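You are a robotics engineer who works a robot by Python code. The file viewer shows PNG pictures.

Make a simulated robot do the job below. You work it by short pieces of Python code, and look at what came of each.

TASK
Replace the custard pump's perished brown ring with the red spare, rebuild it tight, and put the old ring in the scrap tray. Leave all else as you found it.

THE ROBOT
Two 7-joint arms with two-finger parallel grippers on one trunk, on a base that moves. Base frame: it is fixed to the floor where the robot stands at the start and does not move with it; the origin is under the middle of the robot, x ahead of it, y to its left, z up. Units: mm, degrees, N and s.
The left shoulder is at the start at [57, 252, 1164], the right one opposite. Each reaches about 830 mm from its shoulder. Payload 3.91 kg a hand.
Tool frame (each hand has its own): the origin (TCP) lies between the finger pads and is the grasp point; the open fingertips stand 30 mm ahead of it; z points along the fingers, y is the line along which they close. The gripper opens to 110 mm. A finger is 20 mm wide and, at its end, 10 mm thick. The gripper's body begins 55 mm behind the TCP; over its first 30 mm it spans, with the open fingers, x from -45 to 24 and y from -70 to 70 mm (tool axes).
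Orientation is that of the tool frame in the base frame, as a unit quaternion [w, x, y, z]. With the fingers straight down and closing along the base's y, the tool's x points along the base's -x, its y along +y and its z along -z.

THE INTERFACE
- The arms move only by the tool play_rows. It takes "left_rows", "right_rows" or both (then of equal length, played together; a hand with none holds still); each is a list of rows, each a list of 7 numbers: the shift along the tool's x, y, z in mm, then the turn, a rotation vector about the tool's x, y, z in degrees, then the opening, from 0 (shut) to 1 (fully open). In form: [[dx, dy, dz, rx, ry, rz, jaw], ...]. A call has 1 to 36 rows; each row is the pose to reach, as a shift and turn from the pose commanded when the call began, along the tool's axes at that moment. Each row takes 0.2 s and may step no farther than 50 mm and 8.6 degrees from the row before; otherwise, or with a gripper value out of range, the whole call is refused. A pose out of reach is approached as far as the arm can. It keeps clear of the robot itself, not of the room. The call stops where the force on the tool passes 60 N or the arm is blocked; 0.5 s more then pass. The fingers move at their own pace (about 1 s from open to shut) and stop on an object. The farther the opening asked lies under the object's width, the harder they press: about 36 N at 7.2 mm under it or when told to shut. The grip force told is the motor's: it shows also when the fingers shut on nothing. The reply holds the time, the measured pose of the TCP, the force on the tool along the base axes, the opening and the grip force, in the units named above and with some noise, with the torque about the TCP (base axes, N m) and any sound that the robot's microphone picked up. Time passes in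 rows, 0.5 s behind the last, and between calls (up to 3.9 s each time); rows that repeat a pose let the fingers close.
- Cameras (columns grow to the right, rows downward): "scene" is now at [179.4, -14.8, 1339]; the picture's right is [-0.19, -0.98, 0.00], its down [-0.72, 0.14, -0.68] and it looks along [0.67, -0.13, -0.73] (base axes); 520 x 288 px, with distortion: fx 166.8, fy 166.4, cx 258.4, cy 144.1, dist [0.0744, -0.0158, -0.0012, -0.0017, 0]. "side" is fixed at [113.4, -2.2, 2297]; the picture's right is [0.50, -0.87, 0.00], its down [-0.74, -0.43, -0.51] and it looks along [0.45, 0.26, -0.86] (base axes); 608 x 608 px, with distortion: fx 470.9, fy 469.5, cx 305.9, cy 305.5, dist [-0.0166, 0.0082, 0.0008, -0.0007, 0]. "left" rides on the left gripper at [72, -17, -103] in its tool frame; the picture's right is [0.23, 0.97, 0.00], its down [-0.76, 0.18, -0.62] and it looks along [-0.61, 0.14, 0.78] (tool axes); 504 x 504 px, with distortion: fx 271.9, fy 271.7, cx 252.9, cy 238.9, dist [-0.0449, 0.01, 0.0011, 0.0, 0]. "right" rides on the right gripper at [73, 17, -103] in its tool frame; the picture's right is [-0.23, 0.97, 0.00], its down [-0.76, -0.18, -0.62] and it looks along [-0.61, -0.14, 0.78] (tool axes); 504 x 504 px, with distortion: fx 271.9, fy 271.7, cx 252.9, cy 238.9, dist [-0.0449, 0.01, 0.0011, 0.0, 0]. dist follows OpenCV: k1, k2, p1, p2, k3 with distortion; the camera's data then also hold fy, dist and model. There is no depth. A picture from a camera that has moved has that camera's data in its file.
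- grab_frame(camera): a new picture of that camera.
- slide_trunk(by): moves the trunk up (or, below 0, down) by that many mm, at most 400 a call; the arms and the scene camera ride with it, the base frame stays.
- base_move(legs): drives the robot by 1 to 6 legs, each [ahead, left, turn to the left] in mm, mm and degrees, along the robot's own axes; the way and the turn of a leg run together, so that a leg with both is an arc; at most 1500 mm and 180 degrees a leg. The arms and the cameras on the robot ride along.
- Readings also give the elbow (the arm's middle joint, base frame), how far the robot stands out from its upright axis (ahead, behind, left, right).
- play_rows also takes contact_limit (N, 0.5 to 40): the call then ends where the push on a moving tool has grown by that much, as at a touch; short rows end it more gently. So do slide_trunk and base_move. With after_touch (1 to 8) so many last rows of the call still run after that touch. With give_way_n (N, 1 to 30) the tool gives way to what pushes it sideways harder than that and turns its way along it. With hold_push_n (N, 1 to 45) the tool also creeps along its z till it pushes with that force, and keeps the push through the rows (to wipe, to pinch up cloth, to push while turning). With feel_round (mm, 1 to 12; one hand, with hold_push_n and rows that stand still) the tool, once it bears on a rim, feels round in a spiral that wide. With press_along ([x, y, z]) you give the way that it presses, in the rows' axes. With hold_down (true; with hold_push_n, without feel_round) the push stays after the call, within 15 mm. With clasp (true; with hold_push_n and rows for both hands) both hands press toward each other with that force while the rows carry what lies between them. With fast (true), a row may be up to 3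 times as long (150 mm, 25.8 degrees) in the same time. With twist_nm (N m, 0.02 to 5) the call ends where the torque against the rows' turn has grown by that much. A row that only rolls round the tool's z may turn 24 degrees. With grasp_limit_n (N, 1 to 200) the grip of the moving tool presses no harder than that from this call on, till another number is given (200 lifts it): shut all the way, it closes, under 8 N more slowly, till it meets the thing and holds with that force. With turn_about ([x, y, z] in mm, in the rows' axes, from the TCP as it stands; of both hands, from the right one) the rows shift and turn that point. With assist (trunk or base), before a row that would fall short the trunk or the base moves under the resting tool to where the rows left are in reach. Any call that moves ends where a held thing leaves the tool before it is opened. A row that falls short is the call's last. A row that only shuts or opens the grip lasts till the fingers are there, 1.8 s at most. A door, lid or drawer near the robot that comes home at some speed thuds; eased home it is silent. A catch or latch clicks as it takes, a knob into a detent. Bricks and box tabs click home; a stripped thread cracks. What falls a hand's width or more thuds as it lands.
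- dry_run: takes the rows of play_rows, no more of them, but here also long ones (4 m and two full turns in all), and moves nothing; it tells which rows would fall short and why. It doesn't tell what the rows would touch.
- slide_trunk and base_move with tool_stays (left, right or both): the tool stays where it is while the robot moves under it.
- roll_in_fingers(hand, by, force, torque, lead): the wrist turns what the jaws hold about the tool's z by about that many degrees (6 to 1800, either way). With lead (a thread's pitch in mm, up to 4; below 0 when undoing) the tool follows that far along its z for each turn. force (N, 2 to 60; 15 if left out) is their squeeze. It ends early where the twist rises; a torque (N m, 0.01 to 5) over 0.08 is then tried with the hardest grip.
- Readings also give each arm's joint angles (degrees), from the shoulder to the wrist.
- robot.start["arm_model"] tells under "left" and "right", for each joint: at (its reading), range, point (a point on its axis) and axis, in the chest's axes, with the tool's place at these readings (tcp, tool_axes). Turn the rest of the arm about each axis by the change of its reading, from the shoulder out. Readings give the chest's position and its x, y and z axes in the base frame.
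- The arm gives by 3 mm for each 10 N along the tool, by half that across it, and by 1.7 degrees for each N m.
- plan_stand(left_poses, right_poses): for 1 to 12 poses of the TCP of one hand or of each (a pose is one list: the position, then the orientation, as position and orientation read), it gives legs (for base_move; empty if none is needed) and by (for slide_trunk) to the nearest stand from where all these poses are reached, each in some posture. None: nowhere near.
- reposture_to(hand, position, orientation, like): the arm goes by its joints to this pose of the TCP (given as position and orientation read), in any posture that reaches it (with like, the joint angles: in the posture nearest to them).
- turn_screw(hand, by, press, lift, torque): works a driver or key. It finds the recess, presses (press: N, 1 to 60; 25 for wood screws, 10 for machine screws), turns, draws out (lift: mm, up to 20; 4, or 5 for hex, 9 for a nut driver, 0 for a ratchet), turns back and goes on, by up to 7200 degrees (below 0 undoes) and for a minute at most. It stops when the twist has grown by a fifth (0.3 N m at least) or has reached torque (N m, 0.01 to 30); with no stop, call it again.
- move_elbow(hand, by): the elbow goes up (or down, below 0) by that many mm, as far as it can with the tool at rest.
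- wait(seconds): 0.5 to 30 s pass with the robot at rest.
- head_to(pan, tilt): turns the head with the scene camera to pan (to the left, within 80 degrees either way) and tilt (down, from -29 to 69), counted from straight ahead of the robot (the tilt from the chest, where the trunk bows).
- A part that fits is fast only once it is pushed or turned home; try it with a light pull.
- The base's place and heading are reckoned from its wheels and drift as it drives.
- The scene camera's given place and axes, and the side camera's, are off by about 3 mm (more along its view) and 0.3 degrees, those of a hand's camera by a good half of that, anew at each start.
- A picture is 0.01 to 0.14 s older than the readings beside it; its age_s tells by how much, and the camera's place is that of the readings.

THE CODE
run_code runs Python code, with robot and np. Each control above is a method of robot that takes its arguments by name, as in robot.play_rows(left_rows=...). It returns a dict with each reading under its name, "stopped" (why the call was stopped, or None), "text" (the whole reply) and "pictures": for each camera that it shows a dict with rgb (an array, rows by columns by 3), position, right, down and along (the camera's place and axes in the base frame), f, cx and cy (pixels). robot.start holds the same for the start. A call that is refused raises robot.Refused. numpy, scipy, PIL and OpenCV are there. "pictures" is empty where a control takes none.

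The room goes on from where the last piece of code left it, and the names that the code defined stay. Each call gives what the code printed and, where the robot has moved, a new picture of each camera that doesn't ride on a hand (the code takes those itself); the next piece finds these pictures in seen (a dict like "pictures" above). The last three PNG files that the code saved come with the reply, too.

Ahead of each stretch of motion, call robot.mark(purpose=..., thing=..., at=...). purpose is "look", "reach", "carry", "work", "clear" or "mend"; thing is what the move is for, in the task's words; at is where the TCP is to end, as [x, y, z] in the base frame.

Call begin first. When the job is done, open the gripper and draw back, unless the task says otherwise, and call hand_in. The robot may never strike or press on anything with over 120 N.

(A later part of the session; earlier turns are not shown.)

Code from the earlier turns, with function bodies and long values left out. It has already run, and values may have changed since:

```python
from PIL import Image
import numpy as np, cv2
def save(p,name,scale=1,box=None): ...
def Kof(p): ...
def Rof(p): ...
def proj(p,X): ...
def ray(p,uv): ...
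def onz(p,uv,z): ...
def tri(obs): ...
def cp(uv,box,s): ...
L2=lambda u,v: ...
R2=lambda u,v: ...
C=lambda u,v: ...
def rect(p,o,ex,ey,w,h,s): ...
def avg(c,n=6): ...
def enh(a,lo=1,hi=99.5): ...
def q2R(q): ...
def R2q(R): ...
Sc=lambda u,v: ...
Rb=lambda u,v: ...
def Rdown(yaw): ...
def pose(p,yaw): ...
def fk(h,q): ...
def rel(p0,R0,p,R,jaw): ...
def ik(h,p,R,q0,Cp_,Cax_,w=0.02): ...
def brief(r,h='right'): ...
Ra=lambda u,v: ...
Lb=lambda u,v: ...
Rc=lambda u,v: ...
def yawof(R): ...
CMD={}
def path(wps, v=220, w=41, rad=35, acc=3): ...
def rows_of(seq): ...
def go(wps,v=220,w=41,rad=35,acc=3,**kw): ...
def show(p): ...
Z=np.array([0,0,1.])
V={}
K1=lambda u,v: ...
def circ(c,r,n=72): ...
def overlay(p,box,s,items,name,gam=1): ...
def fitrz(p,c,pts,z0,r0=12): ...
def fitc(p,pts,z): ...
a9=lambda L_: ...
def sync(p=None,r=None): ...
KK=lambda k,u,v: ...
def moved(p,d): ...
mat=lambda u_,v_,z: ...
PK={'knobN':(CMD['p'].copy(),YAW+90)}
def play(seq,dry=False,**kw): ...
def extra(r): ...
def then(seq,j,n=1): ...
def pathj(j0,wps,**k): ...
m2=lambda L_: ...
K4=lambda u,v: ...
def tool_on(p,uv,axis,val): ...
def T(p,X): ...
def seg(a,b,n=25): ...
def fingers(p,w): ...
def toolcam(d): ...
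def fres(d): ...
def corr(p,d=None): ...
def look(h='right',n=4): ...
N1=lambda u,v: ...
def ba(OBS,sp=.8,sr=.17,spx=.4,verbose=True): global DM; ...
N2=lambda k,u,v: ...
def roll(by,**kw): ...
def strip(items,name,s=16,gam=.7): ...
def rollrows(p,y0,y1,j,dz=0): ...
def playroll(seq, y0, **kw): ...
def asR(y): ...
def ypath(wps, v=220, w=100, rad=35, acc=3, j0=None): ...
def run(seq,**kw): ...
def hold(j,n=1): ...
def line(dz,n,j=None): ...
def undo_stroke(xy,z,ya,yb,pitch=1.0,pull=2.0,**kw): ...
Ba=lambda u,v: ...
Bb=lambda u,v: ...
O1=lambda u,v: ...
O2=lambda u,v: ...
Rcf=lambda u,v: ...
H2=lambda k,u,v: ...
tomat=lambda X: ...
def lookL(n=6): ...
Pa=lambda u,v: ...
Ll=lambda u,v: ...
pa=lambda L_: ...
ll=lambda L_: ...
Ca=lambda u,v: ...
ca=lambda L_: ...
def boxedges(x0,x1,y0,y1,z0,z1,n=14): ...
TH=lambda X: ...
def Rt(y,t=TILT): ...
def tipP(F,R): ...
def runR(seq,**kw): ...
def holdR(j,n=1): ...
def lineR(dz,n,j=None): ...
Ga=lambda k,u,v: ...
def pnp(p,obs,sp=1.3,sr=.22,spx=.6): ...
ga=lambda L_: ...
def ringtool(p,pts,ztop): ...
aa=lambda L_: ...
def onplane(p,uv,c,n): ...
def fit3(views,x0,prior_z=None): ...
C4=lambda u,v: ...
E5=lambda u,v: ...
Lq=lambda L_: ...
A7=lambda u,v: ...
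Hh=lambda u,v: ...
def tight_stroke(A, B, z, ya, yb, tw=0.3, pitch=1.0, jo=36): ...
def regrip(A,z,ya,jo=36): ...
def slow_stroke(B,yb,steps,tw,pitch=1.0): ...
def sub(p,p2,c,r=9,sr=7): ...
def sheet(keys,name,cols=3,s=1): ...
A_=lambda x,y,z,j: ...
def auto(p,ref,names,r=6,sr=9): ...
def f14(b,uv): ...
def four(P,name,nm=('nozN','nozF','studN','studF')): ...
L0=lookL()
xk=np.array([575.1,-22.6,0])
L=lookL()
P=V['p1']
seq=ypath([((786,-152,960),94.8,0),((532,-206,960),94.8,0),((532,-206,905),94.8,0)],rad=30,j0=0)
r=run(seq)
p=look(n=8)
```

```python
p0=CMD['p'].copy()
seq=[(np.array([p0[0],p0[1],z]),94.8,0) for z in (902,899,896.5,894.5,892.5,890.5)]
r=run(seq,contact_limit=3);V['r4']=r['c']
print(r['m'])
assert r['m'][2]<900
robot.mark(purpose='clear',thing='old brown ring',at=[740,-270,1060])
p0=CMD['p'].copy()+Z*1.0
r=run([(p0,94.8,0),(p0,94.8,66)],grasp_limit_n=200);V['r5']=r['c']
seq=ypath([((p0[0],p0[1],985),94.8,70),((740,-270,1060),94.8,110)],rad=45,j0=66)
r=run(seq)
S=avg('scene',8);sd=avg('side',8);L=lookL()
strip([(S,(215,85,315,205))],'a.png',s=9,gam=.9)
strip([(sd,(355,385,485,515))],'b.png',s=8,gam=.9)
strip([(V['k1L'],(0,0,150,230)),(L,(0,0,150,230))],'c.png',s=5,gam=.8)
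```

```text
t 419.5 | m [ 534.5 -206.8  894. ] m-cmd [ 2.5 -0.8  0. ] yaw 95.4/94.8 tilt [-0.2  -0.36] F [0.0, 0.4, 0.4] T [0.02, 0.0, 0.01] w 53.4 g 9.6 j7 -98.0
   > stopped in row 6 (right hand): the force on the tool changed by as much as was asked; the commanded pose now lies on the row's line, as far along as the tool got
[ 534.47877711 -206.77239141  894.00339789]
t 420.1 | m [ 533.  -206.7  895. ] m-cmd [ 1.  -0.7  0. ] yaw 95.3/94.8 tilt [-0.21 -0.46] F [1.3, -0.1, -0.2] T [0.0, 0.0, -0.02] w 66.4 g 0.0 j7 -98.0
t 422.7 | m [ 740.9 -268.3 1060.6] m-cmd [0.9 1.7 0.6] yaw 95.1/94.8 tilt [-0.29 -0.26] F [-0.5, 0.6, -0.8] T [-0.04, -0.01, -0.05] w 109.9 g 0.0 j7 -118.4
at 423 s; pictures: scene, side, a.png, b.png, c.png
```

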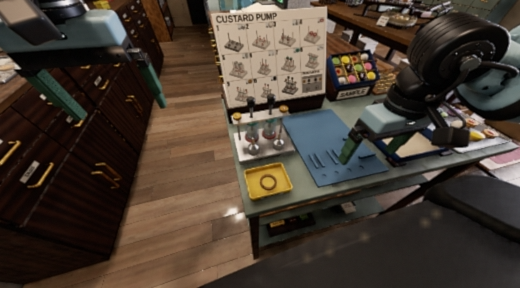

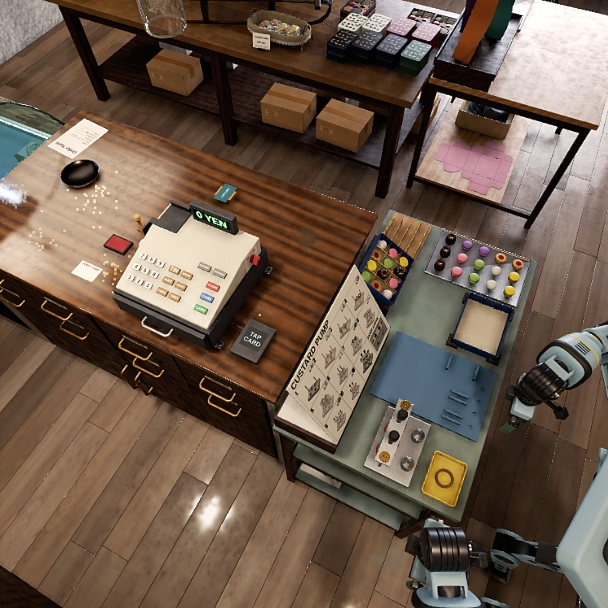

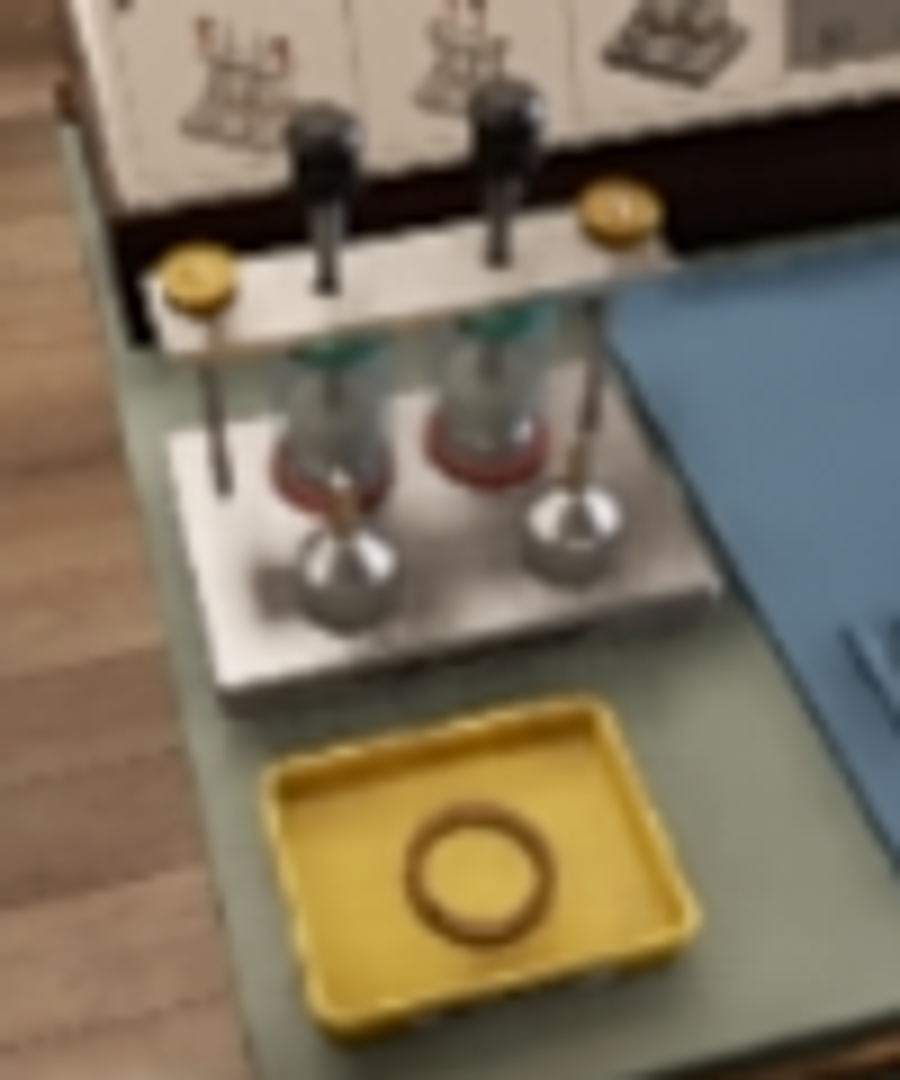

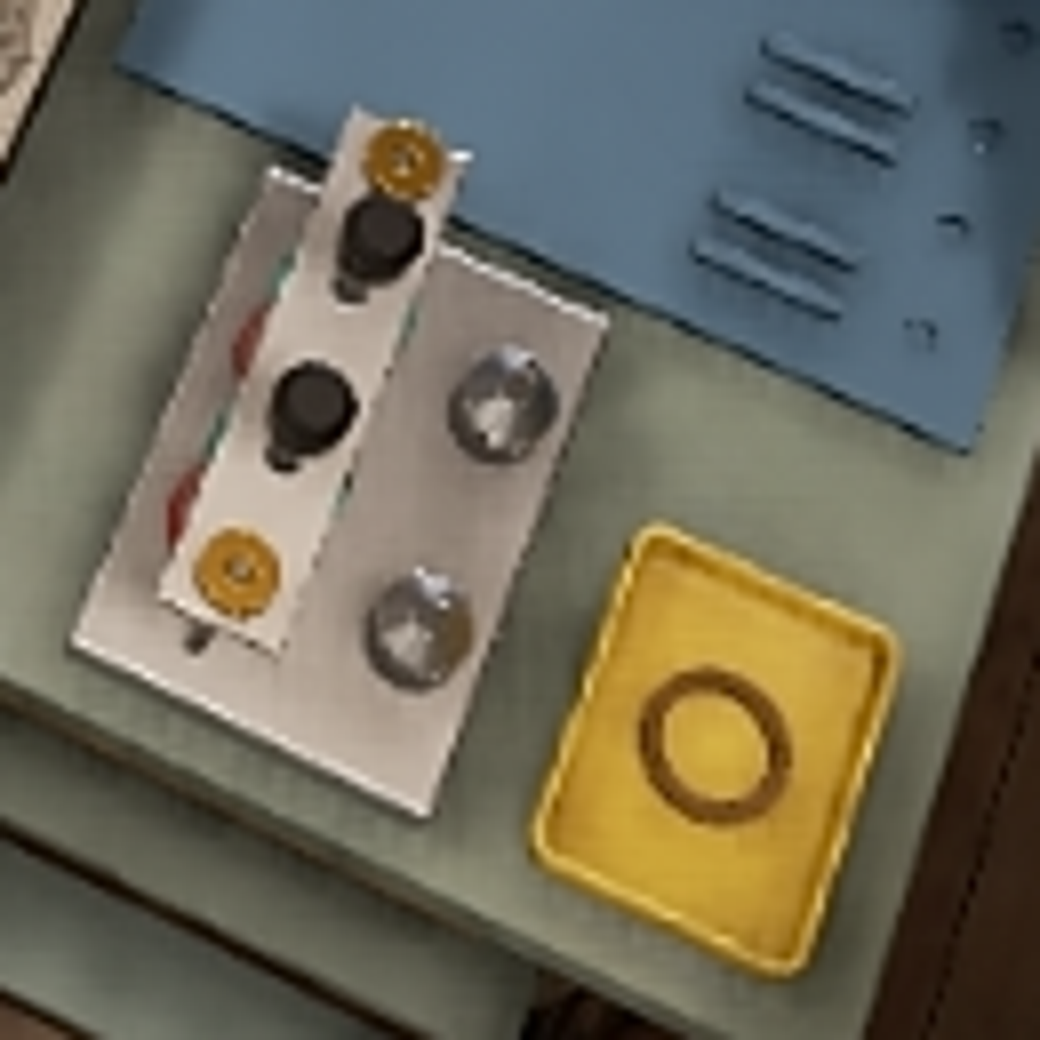

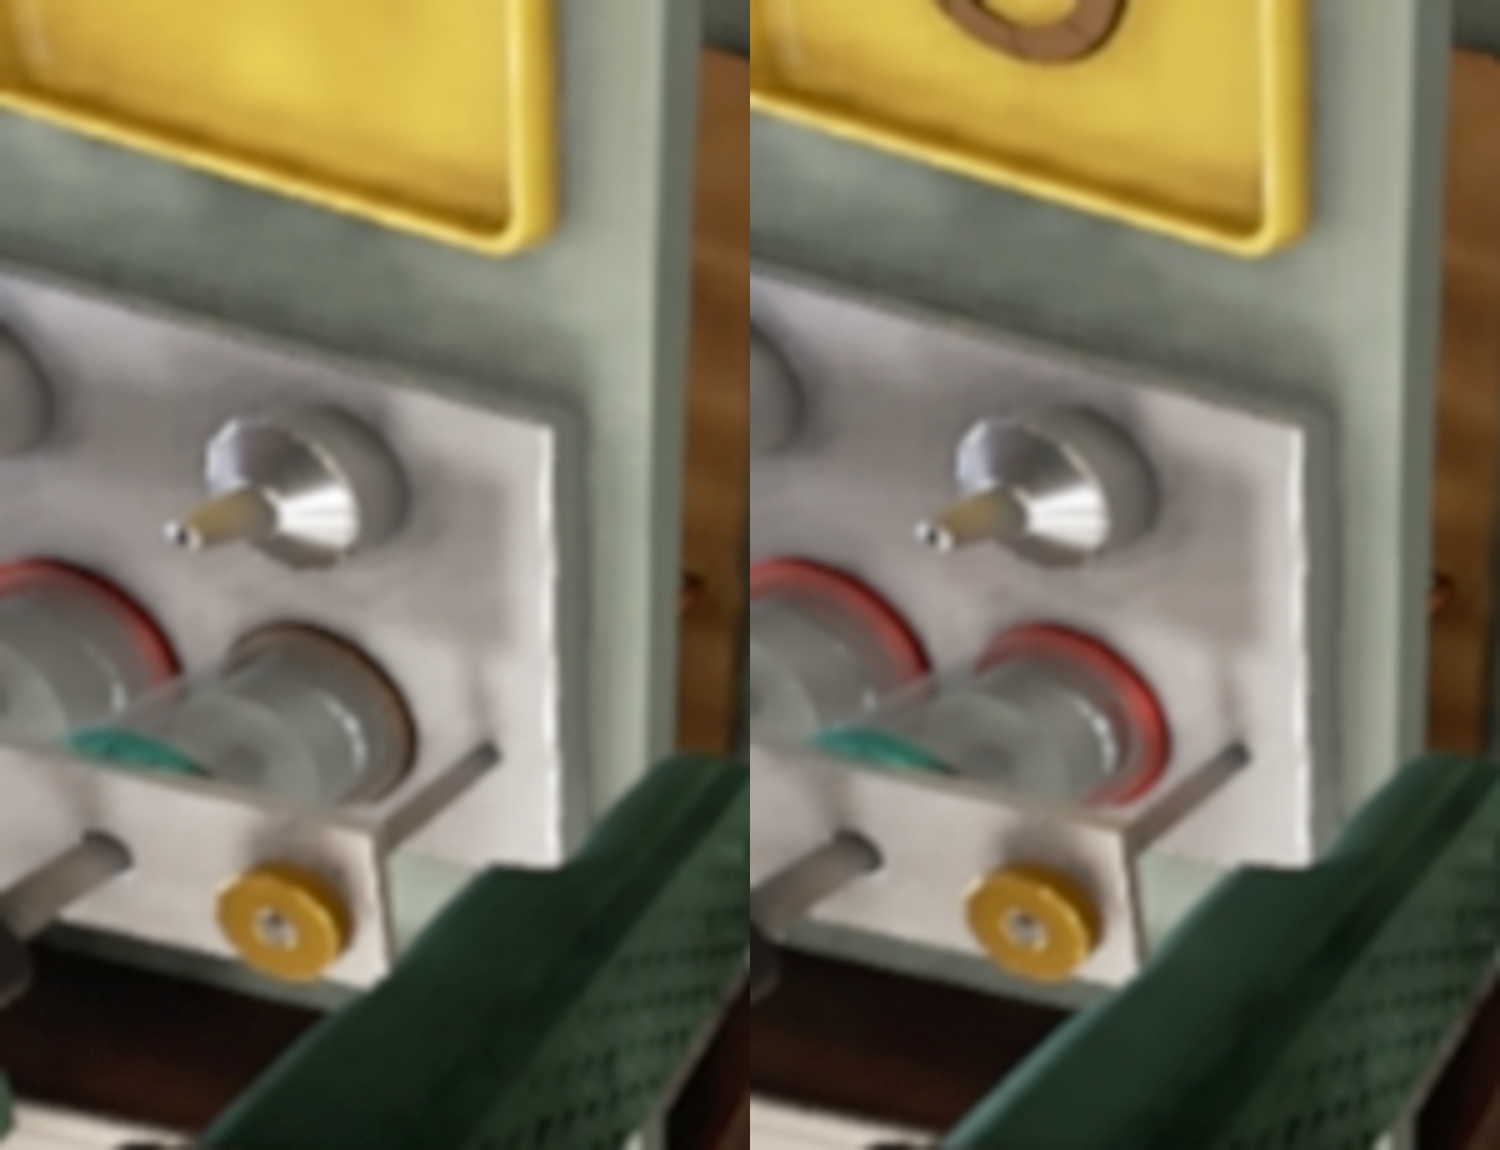

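```python
s0=robot.start['pictures']['side']
strip([(s0,(260,180,560,540)),(sd,(260,180,560,540))],'a.png',s=3,gam=.9)
a=cv2.GaussianBlur(np.asarray(s0['rgb']).astype('float32'),(0,0),1);b=cv2.GaussianBlur(np.asarray(sd['rgb']).astype('float32'),(0,0),1)
b*=a.mean((0,1))/b.mean((0,1))
Image.fromarray(np.clip(np.abs(a-b).max(2)*4,0,255).astype('uint8')).resize((1000,1000)).save('b.png')
```

```text
at 423 s; pictures: a.png, b.png
```

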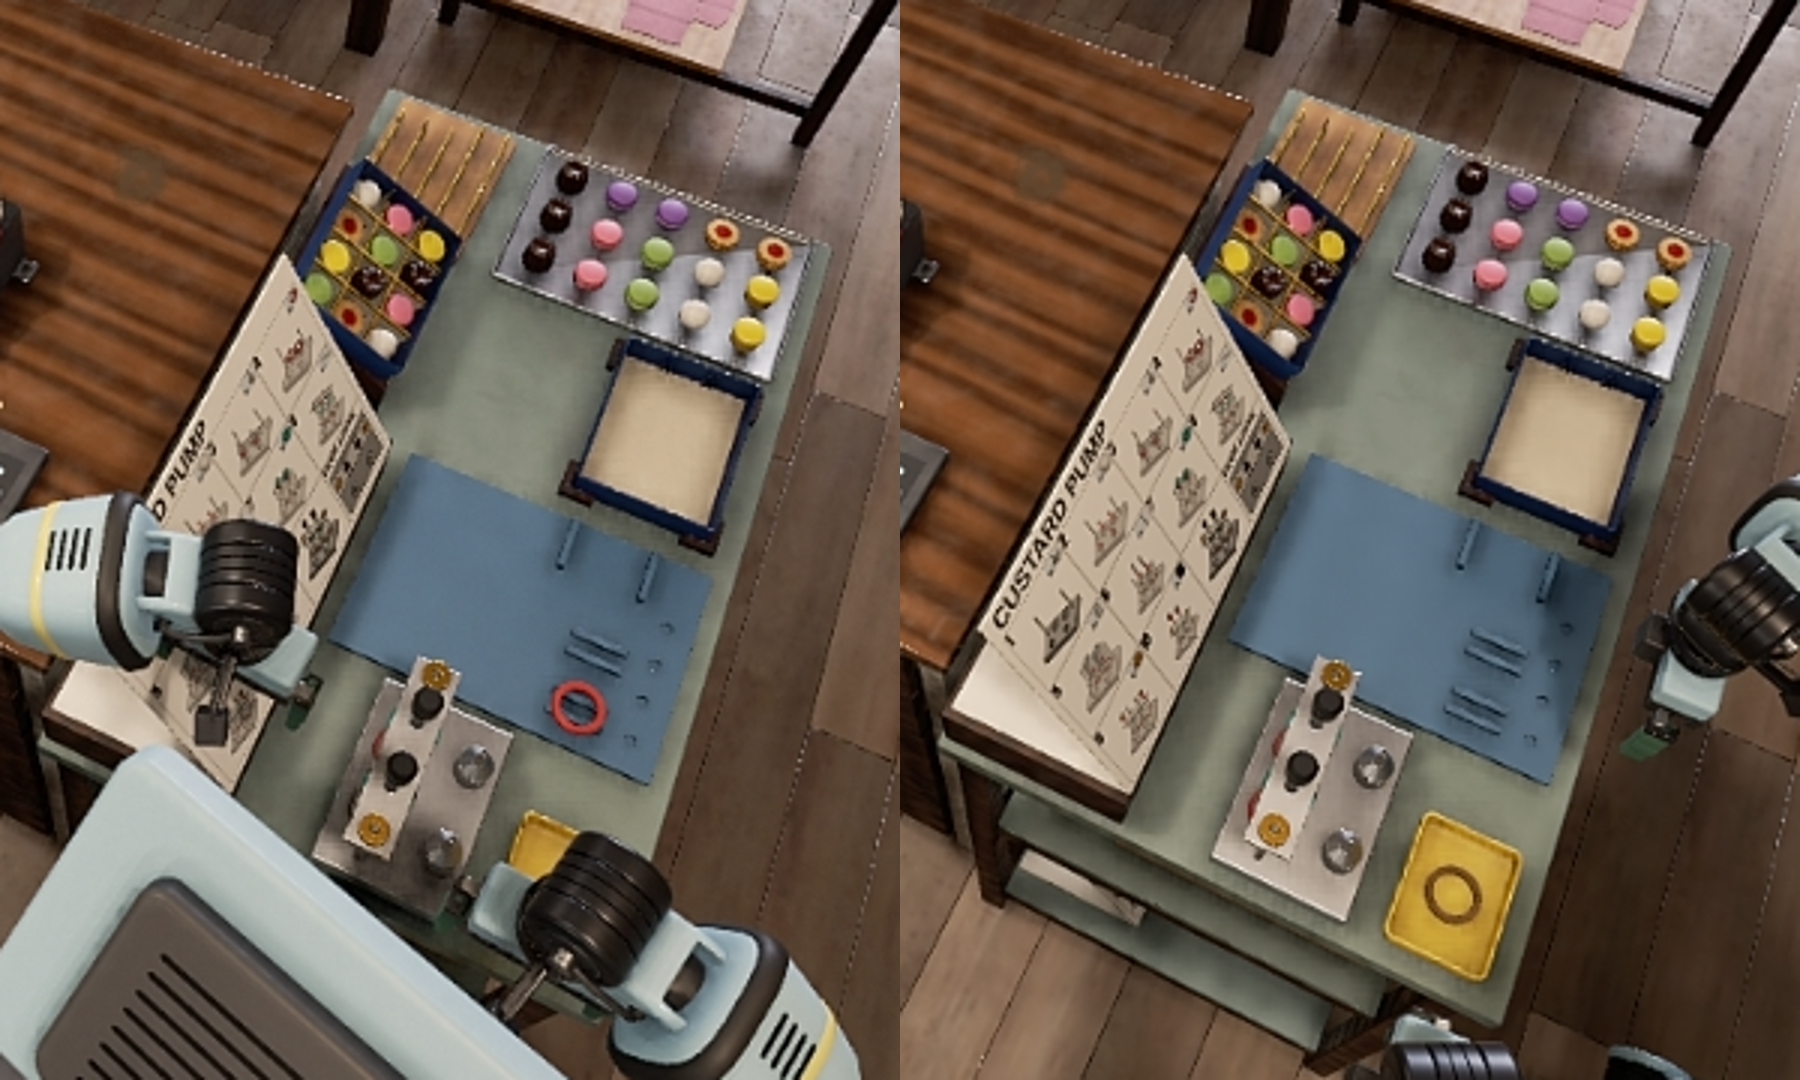

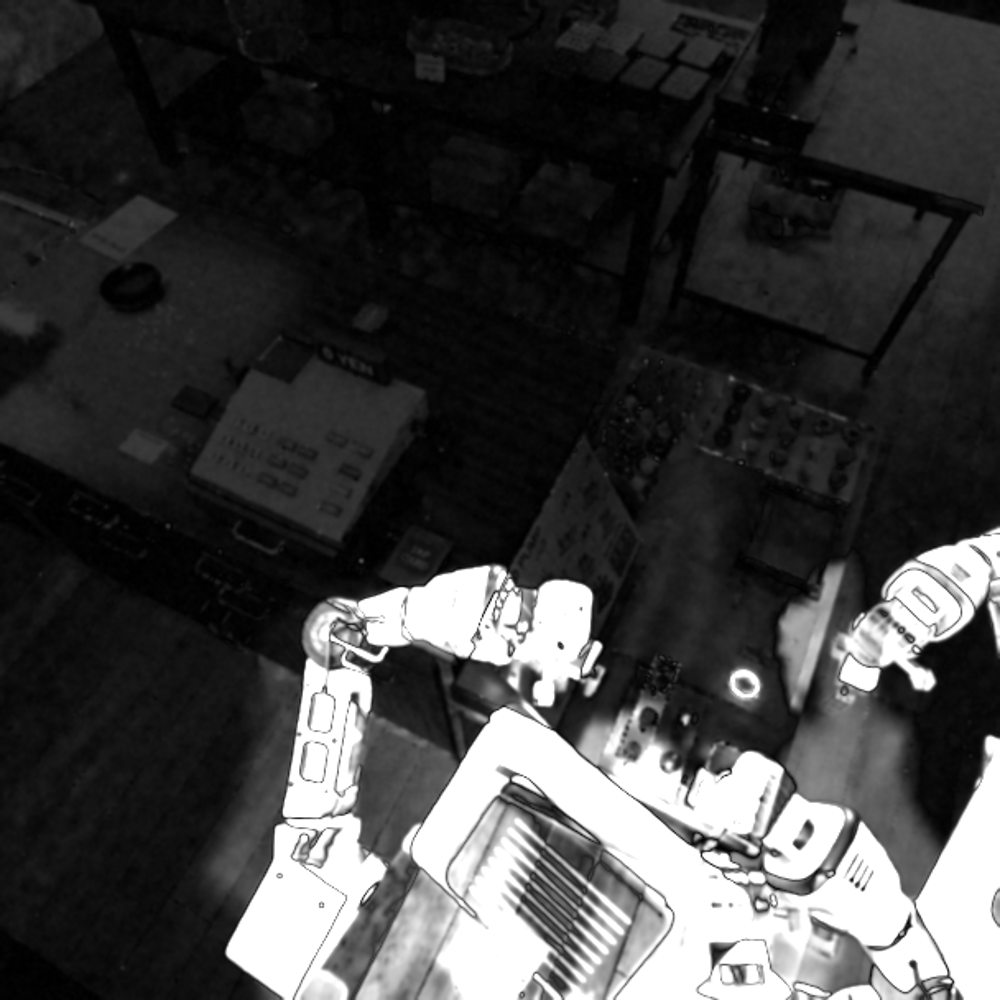

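Request:
hand_in()

```text
Handed in.
```

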